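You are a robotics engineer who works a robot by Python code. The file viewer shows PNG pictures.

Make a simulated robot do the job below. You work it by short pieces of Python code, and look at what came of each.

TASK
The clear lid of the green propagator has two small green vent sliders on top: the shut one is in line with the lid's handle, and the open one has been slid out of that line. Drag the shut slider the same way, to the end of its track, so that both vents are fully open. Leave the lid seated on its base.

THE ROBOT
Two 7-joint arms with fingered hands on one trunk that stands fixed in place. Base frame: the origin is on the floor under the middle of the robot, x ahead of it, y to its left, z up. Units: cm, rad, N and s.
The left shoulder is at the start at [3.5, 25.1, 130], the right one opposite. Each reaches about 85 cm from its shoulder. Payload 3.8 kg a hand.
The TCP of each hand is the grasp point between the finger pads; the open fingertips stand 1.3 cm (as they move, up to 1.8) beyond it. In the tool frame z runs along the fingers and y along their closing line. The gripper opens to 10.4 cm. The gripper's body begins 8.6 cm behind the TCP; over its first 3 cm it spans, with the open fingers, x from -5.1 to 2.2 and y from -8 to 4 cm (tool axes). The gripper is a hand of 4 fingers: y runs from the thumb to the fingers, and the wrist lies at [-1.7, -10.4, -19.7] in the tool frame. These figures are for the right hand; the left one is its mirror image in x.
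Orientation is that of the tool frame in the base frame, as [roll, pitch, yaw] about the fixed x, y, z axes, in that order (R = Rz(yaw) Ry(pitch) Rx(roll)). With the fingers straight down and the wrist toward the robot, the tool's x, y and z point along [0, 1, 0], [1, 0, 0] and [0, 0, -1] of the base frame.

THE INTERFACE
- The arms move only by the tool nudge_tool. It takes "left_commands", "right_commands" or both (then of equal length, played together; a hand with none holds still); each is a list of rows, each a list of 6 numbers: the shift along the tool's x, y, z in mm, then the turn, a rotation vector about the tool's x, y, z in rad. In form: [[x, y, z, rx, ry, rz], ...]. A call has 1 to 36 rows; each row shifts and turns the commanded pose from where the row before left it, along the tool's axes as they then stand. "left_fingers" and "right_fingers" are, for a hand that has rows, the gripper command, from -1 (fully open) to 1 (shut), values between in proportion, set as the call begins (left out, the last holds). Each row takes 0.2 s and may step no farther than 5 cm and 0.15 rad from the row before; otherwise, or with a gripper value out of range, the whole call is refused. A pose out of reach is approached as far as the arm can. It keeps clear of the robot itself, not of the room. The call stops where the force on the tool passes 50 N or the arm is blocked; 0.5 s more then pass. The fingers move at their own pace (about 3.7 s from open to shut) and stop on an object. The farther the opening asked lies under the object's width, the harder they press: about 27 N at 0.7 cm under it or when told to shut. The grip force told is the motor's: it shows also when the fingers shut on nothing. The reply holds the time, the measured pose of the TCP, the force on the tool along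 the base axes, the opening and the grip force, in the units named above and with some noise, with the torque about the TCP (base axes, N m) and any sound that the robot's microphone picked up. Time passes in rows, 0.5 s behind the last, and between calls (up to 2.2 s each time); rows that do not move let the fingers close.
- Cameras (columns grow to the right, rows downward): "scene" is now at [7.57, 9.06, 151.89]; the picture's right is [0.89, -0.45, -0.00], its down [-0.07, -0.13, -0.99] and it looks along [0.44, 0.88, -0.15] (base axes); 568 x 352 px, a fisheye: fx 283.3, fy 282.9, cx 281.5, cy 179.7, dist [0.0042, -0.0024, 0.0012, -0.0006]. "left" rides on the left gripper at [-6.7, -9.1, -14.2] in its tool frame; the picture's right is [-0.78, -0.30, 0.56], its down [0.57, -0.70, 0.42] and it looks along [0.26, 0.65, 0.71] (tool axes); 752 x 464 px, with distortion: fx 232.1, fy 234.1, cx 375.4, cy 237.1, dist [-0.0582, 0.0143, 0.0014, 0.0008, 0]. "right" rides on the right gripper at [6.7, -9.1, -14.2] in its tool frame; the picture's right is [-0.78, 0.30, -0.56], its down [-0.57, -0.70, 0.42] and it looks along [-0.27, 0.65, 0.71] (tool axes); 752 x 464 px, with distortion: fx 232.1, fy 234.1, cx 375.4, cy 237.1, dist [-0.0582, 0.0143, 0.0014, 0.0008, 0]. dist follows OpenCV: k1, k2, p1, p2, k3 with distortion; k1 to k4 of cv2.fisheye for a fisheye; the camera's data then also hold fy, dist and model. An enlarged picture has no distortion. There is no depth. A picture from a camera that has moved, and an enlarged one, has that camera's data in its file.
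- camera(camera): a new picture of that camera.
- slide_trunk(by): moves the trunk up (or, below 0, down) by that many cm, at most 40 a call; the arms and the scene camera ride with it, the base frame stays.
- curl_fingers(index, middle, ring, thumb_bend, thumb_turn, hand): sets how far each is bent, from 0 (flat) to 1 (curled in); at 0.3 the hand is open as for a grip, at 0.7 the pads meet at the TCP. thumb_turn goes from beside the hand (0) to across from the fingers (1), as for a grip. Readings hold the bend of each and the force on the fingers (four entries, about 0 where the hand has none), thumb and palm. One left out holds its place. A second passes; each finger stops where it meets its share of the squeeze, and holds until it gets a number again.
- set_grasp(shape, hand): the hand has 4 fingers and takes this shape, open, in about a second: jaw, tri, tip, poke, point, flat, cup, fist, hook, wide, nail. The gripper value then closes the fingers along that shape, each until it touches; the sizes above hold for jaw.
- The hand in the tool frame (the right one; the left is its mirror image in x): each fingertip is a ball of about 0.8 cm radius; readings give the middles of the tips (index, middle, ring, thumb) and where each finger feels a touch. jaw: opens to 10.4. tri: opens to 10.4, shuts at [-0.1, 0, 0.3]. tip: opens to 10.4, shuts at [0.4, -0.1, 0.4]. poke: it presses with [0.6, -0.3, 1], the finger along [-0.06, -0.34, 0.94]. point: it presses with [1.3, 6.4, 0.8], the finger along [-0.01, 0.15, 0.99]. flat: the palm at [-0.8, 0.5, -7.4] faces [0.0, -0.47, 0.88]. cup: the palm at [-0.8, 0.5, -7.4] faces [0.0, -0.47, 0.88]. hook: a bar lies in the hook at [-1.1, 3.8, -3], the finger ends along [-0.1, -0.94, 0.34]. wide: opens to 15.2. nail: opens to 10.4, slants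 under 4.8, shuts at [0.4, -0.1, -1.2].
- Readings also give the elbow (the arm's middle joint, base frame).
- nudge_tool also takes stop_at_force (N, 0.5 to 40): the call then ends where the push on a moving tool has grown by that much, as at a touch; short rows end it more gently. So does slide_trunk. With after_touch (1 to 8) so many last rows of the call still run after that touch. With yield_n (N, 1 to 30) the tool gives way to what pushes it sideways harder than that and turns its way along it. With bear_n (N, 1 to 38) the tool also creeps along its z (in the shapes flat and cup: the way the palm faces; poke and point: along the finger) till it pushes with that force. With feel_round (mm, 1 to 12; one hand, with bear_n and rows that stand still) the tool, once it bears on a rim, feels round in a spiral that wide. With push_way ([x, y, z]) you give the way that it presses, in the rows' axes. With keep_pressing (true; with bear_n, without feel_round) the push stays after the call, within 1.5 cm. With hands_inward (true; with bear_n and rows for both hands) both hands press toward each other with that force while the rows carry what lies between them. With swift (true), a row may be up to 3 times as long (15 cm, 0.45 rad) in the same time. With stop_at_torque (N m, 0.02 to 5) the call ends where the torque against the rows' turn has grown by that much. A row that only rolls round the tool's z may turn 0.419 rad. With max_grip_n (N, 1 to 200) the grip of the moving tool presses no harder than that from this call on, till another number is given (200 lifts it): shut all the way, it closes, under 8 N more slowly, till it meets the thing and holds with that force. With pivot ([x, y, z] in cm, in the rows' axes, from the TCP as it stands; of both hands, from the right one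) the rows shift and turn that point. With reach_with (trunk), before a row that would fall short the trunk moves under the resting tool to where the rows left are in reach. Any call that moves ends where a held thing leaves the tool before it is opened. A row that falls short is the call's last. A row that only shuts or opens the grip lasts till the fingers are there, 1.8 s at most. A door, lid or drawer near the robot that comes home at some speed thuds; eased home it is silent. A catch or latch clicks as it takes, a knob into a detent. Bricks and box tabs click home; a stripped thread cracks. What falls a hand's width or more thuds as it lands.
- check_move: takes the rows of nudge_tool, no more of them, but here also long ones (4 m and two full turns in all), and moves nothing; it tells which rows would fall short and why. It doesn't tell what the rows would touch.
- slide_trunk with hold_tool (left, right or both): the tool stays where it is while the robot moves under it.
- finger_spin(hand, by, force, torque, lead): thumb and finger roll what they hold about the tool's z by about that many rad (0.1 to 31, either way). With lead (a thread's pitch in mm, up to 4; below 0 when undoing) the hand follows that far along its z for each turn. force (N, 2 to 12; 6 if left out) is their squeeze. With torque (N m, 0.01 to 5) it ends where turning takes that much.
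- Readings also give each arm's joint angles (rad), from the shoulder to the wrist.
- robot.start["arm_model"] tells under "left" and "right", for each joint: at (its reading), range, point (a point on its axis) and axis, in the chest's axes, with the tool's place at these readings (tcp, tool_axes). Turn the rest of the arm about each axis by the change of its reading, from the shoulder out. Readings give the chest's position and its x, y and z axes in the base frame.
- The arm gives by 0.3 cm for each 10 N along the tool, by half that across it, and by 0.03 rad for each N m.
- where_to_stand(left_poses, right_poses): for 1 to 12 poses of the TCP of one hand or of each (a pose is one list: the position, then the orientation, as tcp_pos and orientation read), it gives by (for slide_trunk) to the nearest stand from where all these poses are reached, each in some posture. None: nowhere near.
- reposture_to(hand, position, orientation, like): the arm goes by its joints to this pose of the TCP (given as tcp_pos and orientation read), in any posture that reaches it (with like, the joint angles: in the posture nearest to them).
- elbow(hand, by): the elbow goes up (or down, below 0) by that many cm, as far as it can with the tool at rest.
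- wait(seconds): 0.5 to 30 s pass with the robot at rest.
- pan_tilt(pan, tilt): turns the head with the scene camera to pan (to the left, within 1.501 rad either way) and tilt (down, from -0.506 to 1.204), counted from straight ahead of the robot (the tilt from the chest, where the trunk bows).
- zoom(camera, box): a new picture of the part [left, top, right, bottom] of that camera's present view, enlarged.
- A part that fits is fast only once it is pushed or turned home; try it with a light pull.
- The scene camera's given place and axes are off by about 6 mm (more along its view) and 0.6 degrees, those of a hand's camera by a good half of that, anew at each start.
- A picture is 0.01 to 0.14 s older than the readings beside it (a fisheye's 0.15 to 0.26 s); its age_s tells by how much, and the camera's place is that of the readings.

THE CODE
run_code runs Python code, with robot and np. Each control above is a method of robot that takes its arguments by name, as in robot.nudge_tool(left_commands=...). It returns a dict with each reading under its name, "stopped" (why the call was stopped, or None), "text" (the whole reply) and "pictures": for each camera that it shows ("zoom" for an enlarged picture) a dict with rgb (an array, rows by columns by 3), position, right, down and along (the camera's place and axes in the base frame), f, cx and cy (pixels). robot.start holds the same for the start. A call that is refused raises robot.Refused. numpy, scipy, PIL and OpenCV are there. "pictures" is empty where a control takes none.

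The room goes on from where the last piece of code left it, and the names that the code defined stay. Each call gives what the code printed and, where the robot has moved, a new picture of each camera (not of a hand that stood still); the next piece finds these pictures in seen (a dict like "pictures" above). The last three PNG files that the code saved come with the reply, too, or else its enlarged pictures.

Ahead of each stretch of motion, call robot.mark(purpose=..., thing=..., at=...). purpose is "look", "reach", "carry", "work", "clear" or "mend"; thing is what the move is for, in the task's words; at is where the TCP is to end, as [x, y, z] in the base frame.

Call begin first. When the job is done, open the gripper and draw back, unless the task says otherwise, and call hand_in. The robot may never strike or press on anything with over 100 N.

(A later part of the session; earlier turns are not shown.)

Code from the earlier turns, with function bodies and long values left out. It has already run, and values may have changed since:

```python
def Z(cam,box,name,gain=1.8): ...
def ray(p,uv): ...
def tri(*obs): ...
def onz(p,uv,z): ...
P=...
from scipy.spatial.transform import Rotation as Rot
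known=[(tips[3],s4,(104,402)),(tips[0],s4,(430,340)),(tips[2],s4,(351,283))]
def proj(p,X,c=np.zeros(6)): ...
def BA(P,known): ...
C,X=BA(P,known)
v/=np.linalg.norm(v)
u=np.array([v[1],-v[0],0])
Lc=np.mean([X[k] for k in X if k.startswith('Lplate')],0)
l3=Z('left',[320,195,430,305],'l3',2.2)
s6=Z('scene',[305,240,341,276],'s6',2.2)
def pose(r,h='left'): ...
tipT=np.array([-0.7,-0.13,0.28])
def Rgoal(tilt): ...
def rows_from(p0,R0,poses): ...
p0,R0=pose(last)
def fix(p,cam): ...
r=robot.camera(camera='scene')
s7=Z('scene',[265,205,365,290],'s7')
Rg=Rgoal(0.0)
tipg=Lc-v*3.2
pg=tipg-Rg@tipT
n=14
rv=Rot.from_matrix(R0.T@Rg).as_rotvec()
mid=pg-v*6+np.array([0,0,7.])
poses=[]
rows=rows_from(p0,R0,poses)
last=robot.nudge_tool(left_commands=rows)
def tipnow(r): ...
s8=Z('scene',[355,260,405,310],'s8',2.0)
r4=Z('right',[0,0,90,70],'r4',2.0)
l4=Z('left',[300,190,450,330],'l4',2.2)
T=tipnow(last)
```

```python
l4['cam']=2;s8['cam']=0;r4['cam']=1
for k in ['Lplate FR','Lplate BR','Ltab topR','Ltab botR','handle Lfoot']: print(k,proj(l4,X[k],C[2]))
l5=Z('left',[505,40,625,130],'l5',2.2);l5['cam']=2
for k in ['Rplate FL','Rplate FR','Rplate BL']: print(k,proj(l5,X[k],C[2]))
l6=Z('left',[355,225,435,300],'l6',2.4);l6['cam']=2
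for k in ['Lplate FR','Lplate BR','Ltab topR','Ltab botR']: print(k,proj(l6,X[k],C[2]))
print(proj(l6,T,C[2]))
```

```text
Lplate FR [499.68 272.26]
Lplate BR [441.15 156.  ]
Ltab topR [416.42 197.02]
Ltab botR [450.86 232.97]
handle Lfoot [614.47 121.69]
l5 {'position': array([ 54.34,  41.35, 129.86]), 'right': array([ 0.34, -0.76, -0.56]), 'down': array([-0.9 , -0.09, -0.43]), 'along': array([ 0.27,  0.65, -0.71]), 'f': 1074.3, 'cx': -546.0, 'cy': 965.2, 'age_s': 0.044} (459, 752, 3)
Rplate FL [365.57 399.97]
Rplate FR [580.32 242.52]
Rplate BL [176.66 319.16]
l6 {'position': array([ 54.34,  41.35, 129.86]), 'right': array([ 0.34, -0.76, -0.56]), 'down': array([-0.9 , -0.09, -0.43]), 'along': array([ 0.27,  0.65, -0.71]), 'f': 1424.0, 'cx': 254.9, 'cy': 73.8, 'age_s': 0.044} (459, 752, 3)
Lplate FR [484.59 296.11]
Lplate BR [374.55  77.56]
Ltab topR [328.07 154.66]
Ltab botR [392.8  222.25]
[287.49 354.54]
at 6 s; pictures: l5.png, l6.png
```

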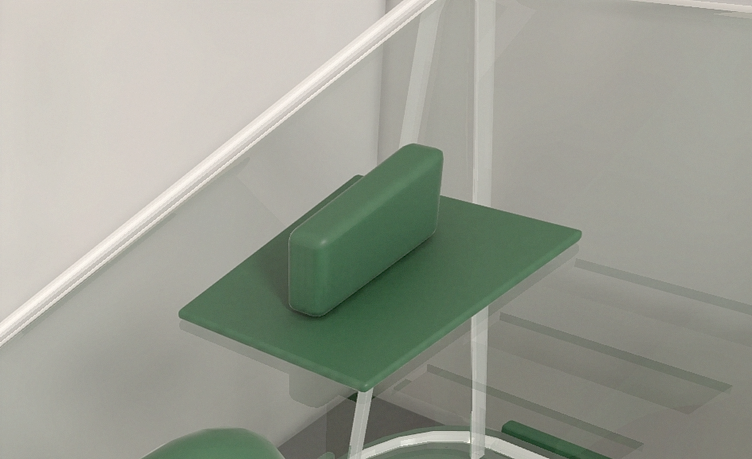

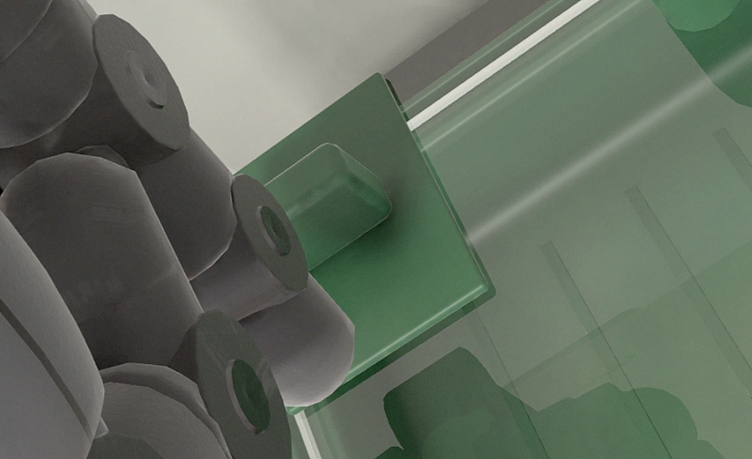

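```python
P['Lplate FR'].append((l6,(492,288)));P['Lplate BR'].append((l6,(379,72)))
P['Rplate FL'].append((l5,(363,387)));P['Rplate FR'].append((l5,(581,232)));P['Rplate BL'].append((l5,(179,313)))
known2=known+[(T,s8,(266,250)),(T,r4,(108,76)),(T,l6,(292,344))]
C,X=BA(P,known2)
def uvz(x): return np.array([x@u,x@v,x[2]])
for k in X: print(k,uvz(X[k]),[ (proj(p,X[k],C[p['cam']])-uv).round(1) for p,uv in P[k]])
print('tip',uvz(T))
# tab thickness from the open slider
for uv in [(290,305),(318,318),(436,232)]: print(uvz(onz(fix(l5,2),uv,X['Rplate FL'][2])))
```

```text
9.207329811375141 138
[[-0.19  0.16 -0.18]
 [ 0.05 -0.22  0.09]
 [ 0.05  0.01  0.09]] [[ 0.39  0.21 -0.27]
 [-0.04 -0.05 -0.02]
 [-0.27 -0.06 -0.05]]
Lplate FL [  1.86  77.81 112.24] [array([ 0.5, -0.3]), array([-0.2,  0.1])]
Lplate FR [  5.45  77.76 112.25] [array([0.9, 0.5]), array([0.1, 0.1]), array([-0.7,  0.1])]
Lplate BR [  5.44  82.21 112.25] [array([ 0.2, -0.1]), array([-0.7,  0.5]), array([ 0.3, -0.4])]
Lplate BL [  1.86  82.13 112.27] [array([-0.7,  1. ]), array([ 0.3, -0.4])]
Ltab topL [  2.59  80.28 113.78] [array([0.1, 0.4]), array([ 0. , -0.2])]
Ltab topR [  4.69  80.27 113.81] [array([0.1, 0.4]), array([ 0. , -0.2])]
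Ltab botR [  4.77  79.5  112.55] [array([-0.2, -1.3]), array([-0. ,  0.7])]
handle Lfoot [ 10.14  79.83 112.05] [array([-0.2, -1. ]), array([0. , 0.7])]
handle Rfoot [ 19.18  80.   111.88] [array([-1. ,  0.1]), array([ 0.8, -0.9]), array([1.5, 0.1])]
Rplate FL [ 22.91  81.95 112.22] [array([ 0.1, -0.9]), array([ 0.5, -1.2]), array([-1. , -0.1]), array([0.6, 0.9])]
Rplate FR [ 26.46  81.91 112.25] [array([-0.1,  0.2]), array([ 0.2, -0.4]), array([ 0.3, -0.1]), array([-0.,  0.])]
Rplate BL [ 22.91  86.23 112.27] [array([-0.7,  0.4]), array([0.2, 0.8]), array([0.5, 0. ]), array([-0.4, -0.5])]
lid BR [ 31.69  89.85 111.76] [array([ 1.3, -0.2]), array([-1. ,  0.6]), array([-1. ,  0.6])]
lid FR [ 31.69  69.89 111.69] [array([ 0.3, -0.1]), array([-0.8, -0.5]), array([ 0.3, -0.6])]
lid FL [ -2.53  69.89 111.73] [array([-0.3,  0.4]), array([-0.2, -0.2])]
led [14.57 63.77 95.1 ] [array([-0.9,  0.3]), array([0.1, 0.1]), array([-0.2, -0.7])]
pivot [ 6.25 61.8  95.15] [array([-0.4,  0.7]), array([-0.1, -0.6]), array([ 0.1, -0.4])]
probe [ 5.9  48.72 91.73] [array([ 0., -0.]), array([0., 0.])]
tip [  3.66  76.78 115.44]
[ 23.81  84.6  112.22]
[ 23.76  83.91 112.22]
[ 25.86  83.87 112.22]
at 6 s; pictures: none, as the robot has not moved
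```

```python
p1,R1=pose(last)
robot.mark(purpose='reach',thing='shut vent slider',at=[float(a) for a in p1+v*1.2+[0,0,-2.05]])
r=robot.nudge_tool(left_commands=[[0,1,4,0,0,0],[0,1,5,0,0,0],[0,1.5,4.5,0,0,0],[0,2,4,0,0,0],[0,3,2.5,0,0,0],[0,3.5,0.5,0,0,0]],stop_at_force=4)
def rep(r): print(r['time'],r['stopped'],'tip',uvz(tipnow(r)),'F',uvz(np.array(r['left_force'])),r['left_finger forces'],r['left_fingertips'][0],[l for l in r['text'].split('\n') if 'sound' in l or 'touch' in l or 'mean' in l])
rep(r);last=r
if not r['stopped']:
    robot.mark(purpose='work',thing='shut vent slider',at=[float(a) for a in pose(r)[0]+v*4.8])
    last=robot.nudge_tool(left_commands=[[0,3,0,0,0,0]]*14,stop_at_force=5)
    rep(last)
s9=Z('scene',[355,250,485,330],'s9',2.0)
r5=Z('right',[0,0,110,80],'r5',2.0)
l7=Z('left',[340,235,440,325],'l7',2.4)
```

```text
7.2 None tip [  3.74  78.1  113.44] F [ 0.14 -0.   -0.3 ] [0.1, 0.0, 0.0, 0.0, 0.0, 0.1] [-0.75, 0.03, 0.27] []
10.5 None tip [  3.68  82.11 113.22] F [-0.93 -0.77  0.  ] [0.1, 0.0, 0.1, 0.1, 0.0, 0.0] [-0.63, -0.09, 0.37] []
s9 {'position': array([  7.74,   9.05, 151.89]), 'right': array([ 0.89, -0.45, -0.  ]), 'down': array([-0.07, -0.13, -0.99]), 'along': array([ 0.44,  0.88, -0.15]), 'f': 783.5, 'cx': -212.4, 'cy': -106.5, 'age_s': 0.207} (568, 568, 3)
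r5 {'position': array([ 33.94,  10.11, 146.97]), 'right': array([ 0.3 , -0.77,  0.56]), 'down': array([-0.7 , -0.57, -0.42]), 'along': array([ 0.65, -0.27, -0.71]), 'f': 1217.9, 'cx': 2144.7, 'cy': 1315.5, 'age_s': 0.035} (459, 752, 3)
l7 {'position': array([ 58.05,  45.4 , 127.88]), 'right': array([ 0.34, -0.76, -0.56]), 'down': array([-0.9 , -0.09, -0.43]), 'along': array([ 0.27,  0.65, -0.71]), 'f': 1181.4, 'cx': 300.9, 'cy': 10.6, 'age_s': 0.026} (459, 752, 3)
at 10 s; pictures: scene, left, s9.png, r5.png, l7.png
```

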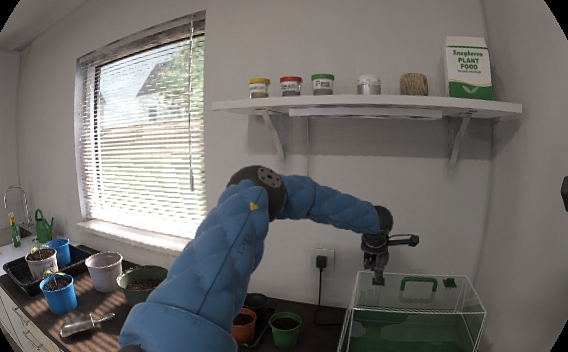

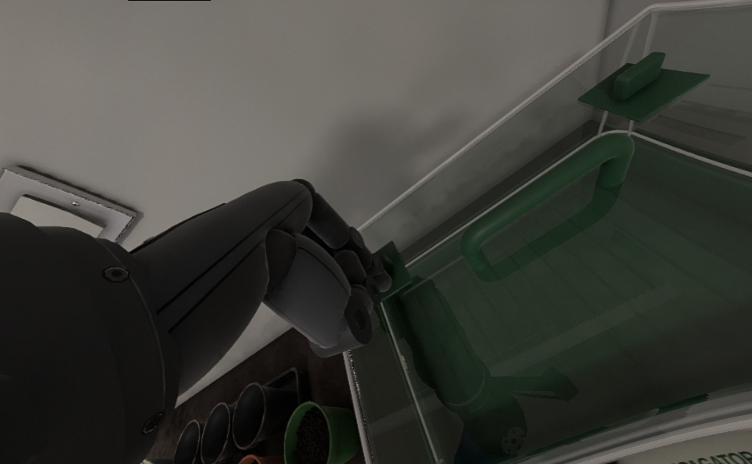

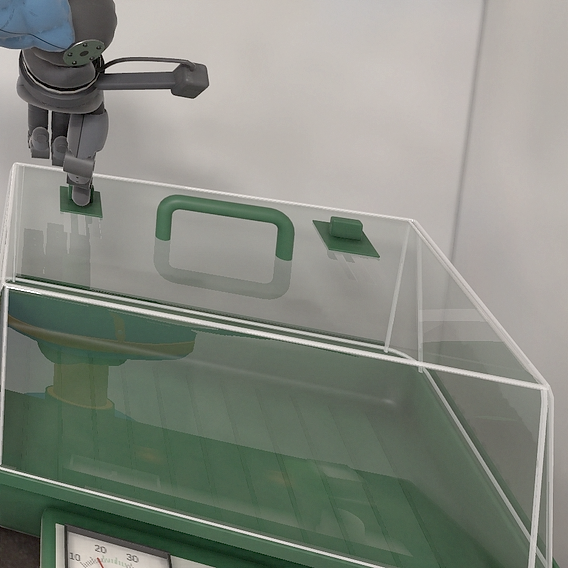

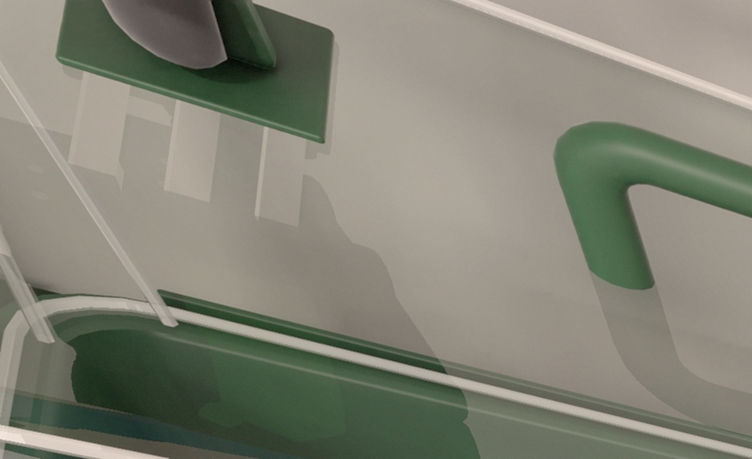

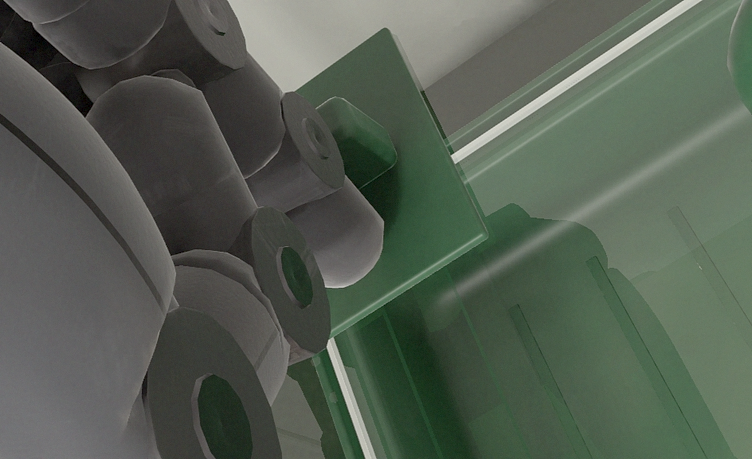

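```python
print(uvz(onz(fix(r5,1),(323,141),112.25)),uvz(onz(fix(r5,1),(56,58),112.25)),uvz(onz(fix(r5,1),(333,31),112.25)),'handle',uvz(onz(fix(r5,1),(621,276),112.05)))
print(uvz(onz(fix(l7,2),(489,236),112.25)),uvz(onz(fix(l7,2),(387,27),112.25)))
```

```text
[  5.44  81.39 112.25] [  1.86  81.43 112.25] [  5.46  85.82 112.25] handle [ 10.15  79.86 112.05]
[  5.3   81.5  112.25] [  5.32  85.93 112.25]
at 10 s; pictures: none, as the robot has not moved
```

```python
robot.mark(purpose='work',thing='shut vent slider',at=[float(a) for a in pose(last)[0]+v*0.7])
last=robot.nudge_tool(left_commands=[[0,1.5,0,0,0,0]]*2+[[0,1,0,0,0,0]]*4,stop_at_force=3)
rep(last)
s10=Z('scene',[335,250,495,350],'s10',2.0)
r6=Z('right',[0,0,110,80],'r6',2.0)
l8=Z('left',[340,235,440,325],'l8',2.4)
```

```text
12.2 None tip [  3.69  82.81 113.25] F [ 0.84 -1.28  1.  ] [1.7, 0.0, 0.0, 0.0, 0.1, 0.0] [-0.63, -0.09, 0.37] ['left_touch: [[-0.74, 0.79, -0.15], -, -, -]']
s10 {'position': array([  7.74,   9.04, 151.89]), 'right': array([ 0.89, -0.45, -0.  ]), 'down': array([-0.07, -0.13, -0.99]), 'along': array([ 0.44,  0.88, -0.15]), 'f': 613.3, 'cx': -119.9, 'cy': -69.6, 'age_s': 0.201} (568, 568, 3)
r6 {'position': array([ 33.96,  10.11, 146.97]), 'right': array([ 0.3 , -0.77,  0.56]), 'down': array([-0.7 , -0.57, -0.42]), 'along': array([ 0.65, -0.27, -0.72]), 'f': 1217.9, 'cx': 2144.7, 'cy': 1315.5, 'age_s': 0.028} (459, 752, 3)
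l8 {'position': array([ 58.59,  45.94, 127.83]), 'right': array([ 0.34, -0.76, -0.56]), 'down': array([-0.9 , -0.09, -0.43]), 'along': array([ 0.27,  0.65, -0.71]), 'f': 1181.4, 'cx': 300.9, 'cy': 10.6, 'age_s': 0.019} (459, 752, 3)
at 12 s; pictures: scene, left, s10.png, r6.png, l8.png
```

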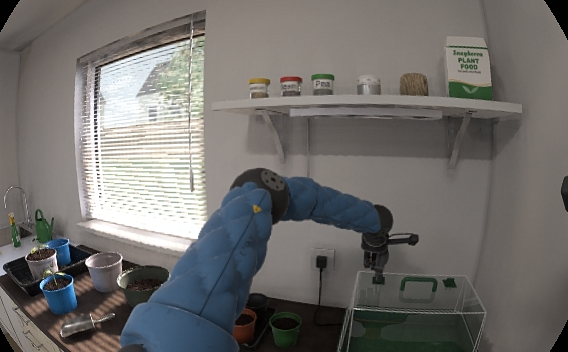

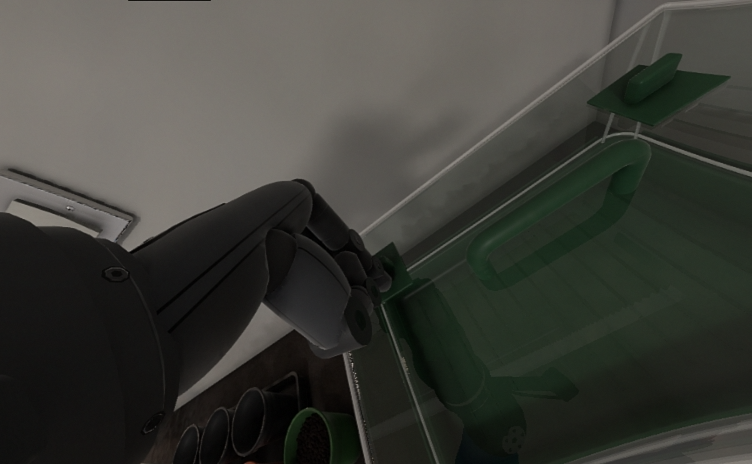

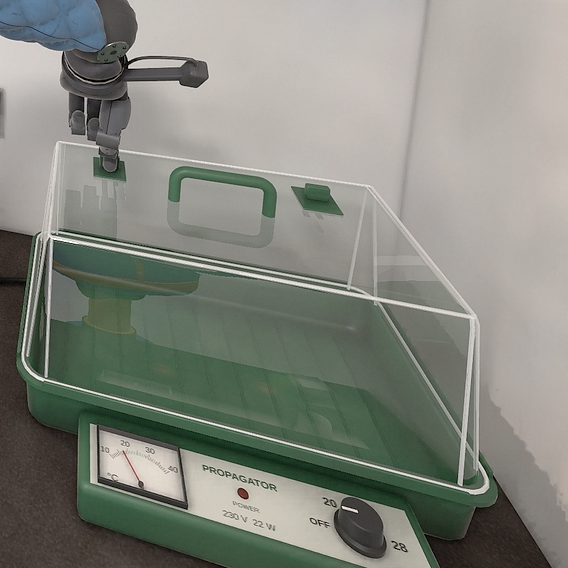

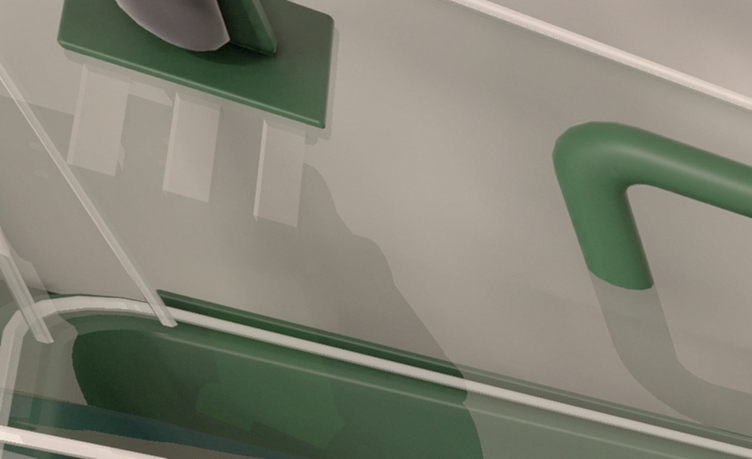

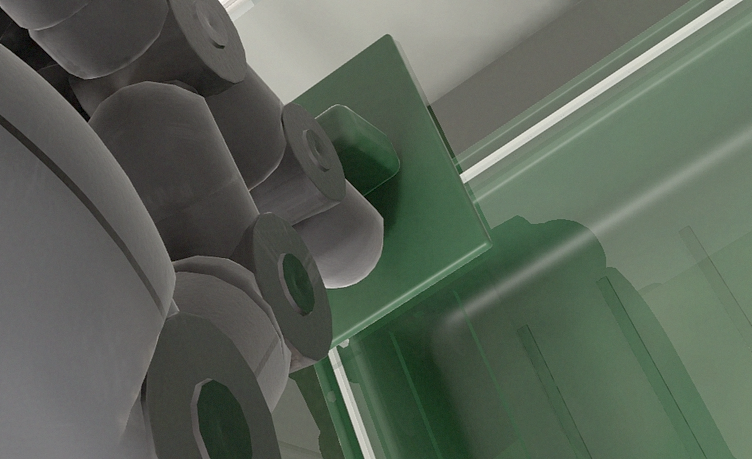

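```python
print(uvz(onz(fix(r6,1),(324,126),112.25)),uvz(onz(fix(r6,1),(58,42),112.25)),uvz(onz(fix(r6,1),(333,17),112.25)),'handle',uvz(onz(fix(r6,1),(620,276),112.05)))
print(uvz(onz(fix(l8,2),(492,245),112.25)),uvz(onz(fix(l8,2),(389,33),112.25)))
r7=Z('right',[0,0,260,120],'r7',2.0)
s11=Z('scene',[362,265,468,305],'s11',2.0)
```

```text
[  5.45  81.98 112.25] [  1.87  82.04 112.25] [  5.46  86.41 112.25] handle [ 10.14  79.87 112.05]
[  5.3   82.12 112.25] [  5.33  86.56 112.25]
r7 {'position': array([ 33.96,  10.11, 146.97]), 'right': array([ 0.3 , -0.77,  0.56]), 'down': array([-0.7 , -0.57, -0.42]), 'along': array([ 0.65, -0.27, -0.72]), 'f': 634.7, 'cx': 1077.2, 'cy': 687.2, 'age_s': 0.028} (459, 752, 3)
s11 {'position': array([  7.74,   9.04, 151.89]), 'right': array([ 0.89, -0.45, -0.  ]), 'down': array([-0.07, -0.13, -0.99]), 'along': array([ 0.44,  0.88, -0.15]), 'f': 1054.0, 'cx': -318.0, 'cy': -182.8, 'age_s': 0.201} (568, 568, 3)
at 12 s; pictures: r7.png, s11.png
```

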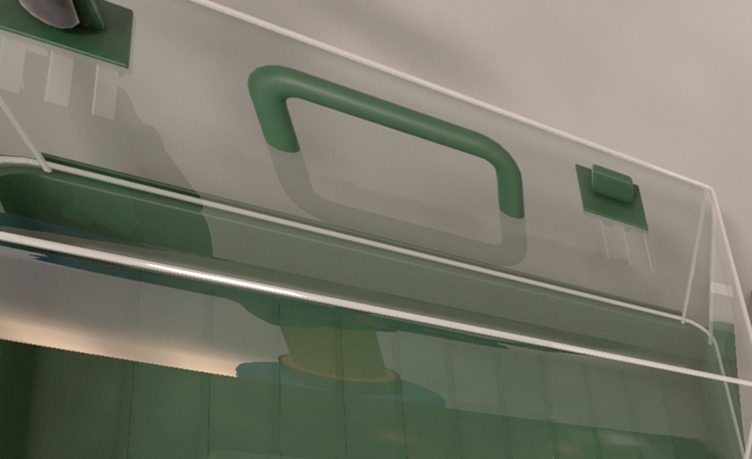

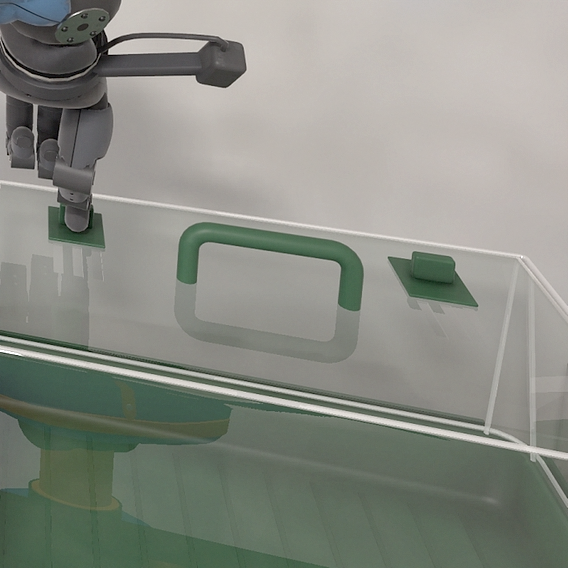

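```python
r8=Z('right',[0,10,60,65],'r8',2.0)
r9=Z('right',[195,50,240,100],'r9',2.0)
l9=Z('left',[580,35,752,150],'l9',2.6)
```

```text
r8 {'position': array([ 33.96,  10.11, 146.97]), 'right': array([ 0.3 , -0.77,  0.56]), 'down': array([-0.7 , -0.57, -0.42]), 'along': array([ 0.65, -0.27, -0.72]), 'f': 1792.1, 'cx': 3165.1, 'cy': 1835.3, 'age_s': 0.028} (459, 752, 3)
r9 {'position': array([ 33.96,  10.11, 146.97]), 'right': array([ 0.3 , -0.77,  0.56]), 'down': array([-0.7 , -0.57, -0.42]), 'along': array([ 0.65, -0.27, -0.72]), 'f': 1909.8, 'cx': 1744.2, 'cy': 1623.5, 'age_s': 0.028} (459, 752, 3)
l9 {'position': array([ 58.59,  45.94, 127.83]), 'right': array([ 0.34, -0.76, -0.56]), 'down': array([-0.9 , -0.09, -0.43]), 'along': array([ 0.27,  0.65, -0.71]), 'f': 866.7, 'cx': -757.4, 'cy': 797.3, 'age_s': 0.019} (459, 752, 3)
at 12 s; pictures: r8.png, r9.png, l9.png
```

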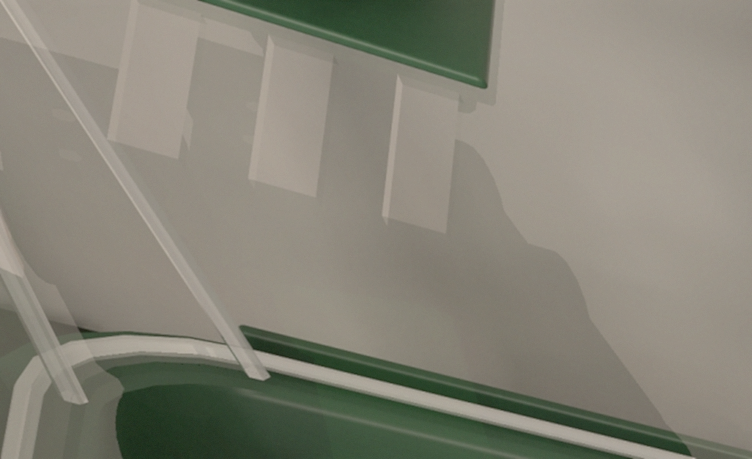

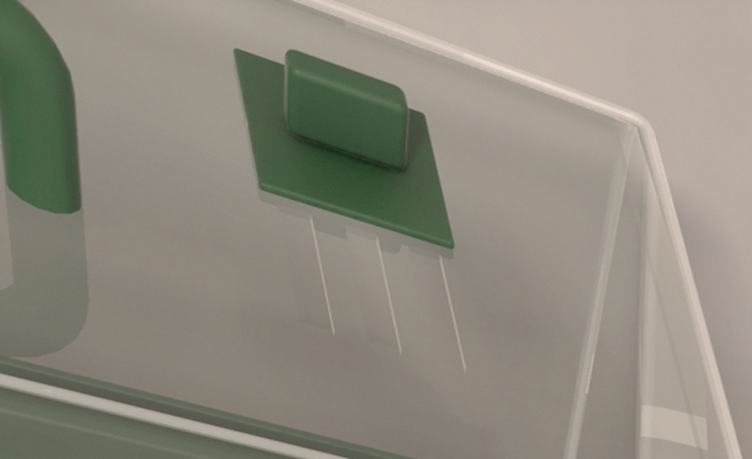

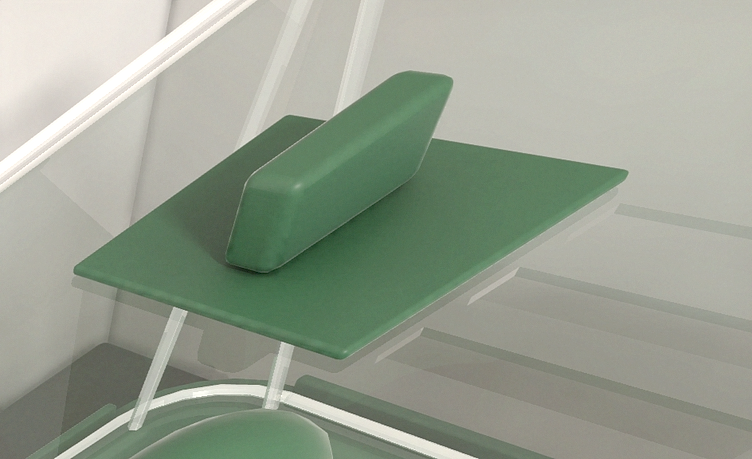

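```python
f8=fix(r8,1);f9=fix(r9,1)
print('L plate',uvz(onz(f8,(487,86),112.2)),'slot back',uvz(onz(f8,(399,75),112.0)),'slot front',uvz(onz(f8,(383,217),112.0)))
print('R plate',uvz(onz(f9,(454,246),112.2)),'slot back',uvz(onz(f9,(440,256),112.0)),'slot front',uvz(onz(f9,(465,370),112.0)))
```

```text
L plate [  5.45  82.04 112.2 ] slot back [  4.53  81.91 112.  ] slot front [  4.51  78.29 112.  ]
R plate [ 26.48  81.97 112.2 ] slot back [ 26.19  81.76 112.  ] slot front [ 26.17  78.13 112.  ]
at 12 s; pictures: none, as the robot has not moved
```

```python
p2,R2=pose(last)
pe=p2-v*13+np.array([0,0,14.])
mid=p2-v*4+np.array([0,0,6.])
n=10;poses=[]
for i in range(1,n+1):
    t=i/n;s=t*t*(3-2*t)
    poses.append(((1-s)**2*p2+2*s*(1-s)*mid+s*s*pe,R2))
rows=rows_from(p2,R2,poses)
print(robot.check_move(left_commands=rows)['text'])
robot.mark(purpose='clear',thing='vent slider',at=[float(a) for a in pe])
last=robot.nudge_tool(left_commands=rows);rep(last)
last=robot.set_grasp(shape='jaw',hand='left');print(last['left_grip_width'],last['left_tcp_pos'])
s12=Z('scene',[335,250,495,350],'s12',2.0)
r10=Z('right',[0,0,110,80],'r10',2.0)
r11=Z('right',[0,0,300,200],'r11',2.0)
```

```text
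every row is in reach
left fingertips at the last pose, as now bent (base frame): [[51.6, 47.2, 127.4], [50.2, 48.3, 132.3], [48.6, 49.4, 133.1], [51.4, 47.0, 131.7]]
14.6 None tip [  3.73  69.95 127.28] F [ 0.28 -0.    0.3 ] [0.0, 0.0, 0.1, 0.0, 0.0, 0.0] [-0.77, 0.02, 0.37] []
9.44 [51.17, 47.8, 127.61]
s12 {'position': array([  7.68,   9.02, 151.92]), 'right': array([ 0.89, -0.45, -0.  ]), 'down': array([-0.07, -0.13, -0.99]), 'along': array([ 0.44,  0.88, -0.15]), 'f': 613.3, 'cx': -119.9, 'cy': -69.6, 'age_s': 0.188} (568, 568, 3)
r10 {'position': array([ 33.94,  10.1 , 146.97]), 'right': array([ 0.3 , -0.77,  0.56]), 'down': array([-0.7 , -0.57, -0.42]), 'along': array([ 0.65, -0.27, -0.71]), 'f': 1217.9, 'cx': 2144.7, 'cy': 1315.5, 'age_s': 0.049} (459, 752, 3)
r11 {'position': array([ 33.94,  10.1 , 146.97]), 'right': array([ 0.3 , -0.77,  0.56]), 'down': array([-0.7 , -0.57, -0.42]), 'along': array([ 0.65, -0.27, -0.71]), 'f': 497.3, 'cx': 881.7, 'cy': 538.4, 'age_s': 0.049} (459, 752, 3)
at 16 s; pictures: scene, left, s12.png, r10.png, r11.png
```

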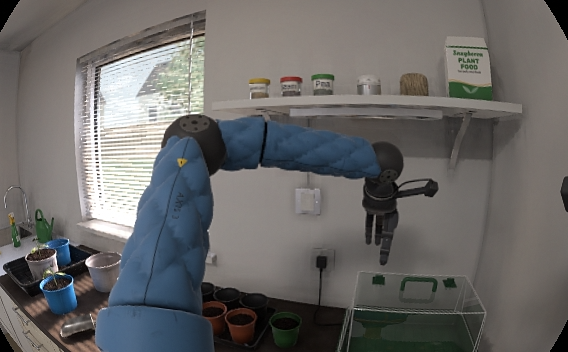

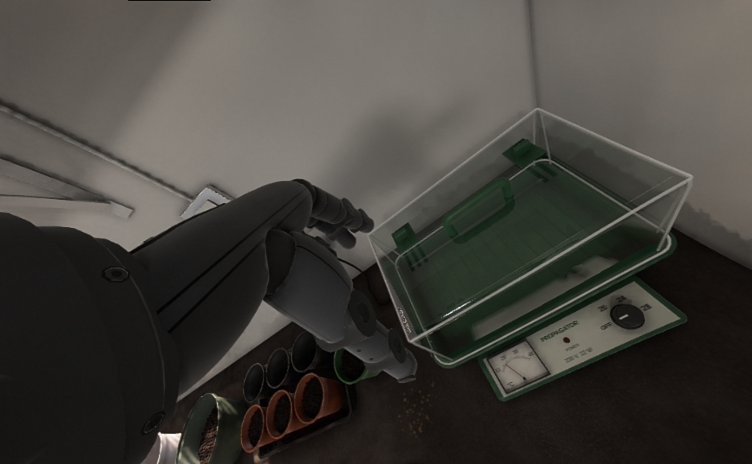

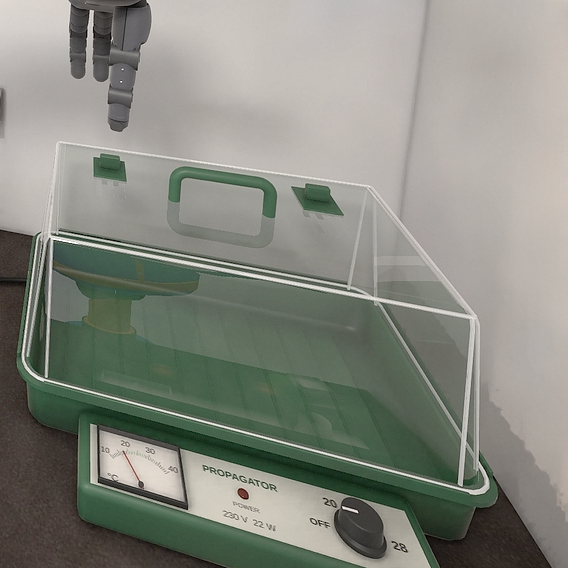

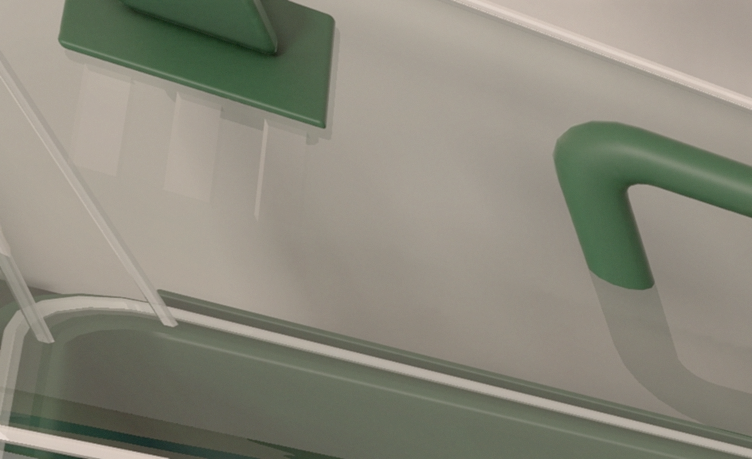

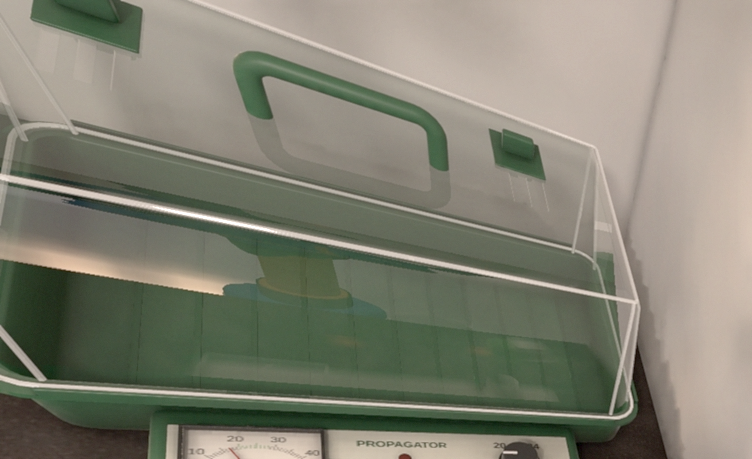

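Request:
hand_in()

```text
Handed in.
```

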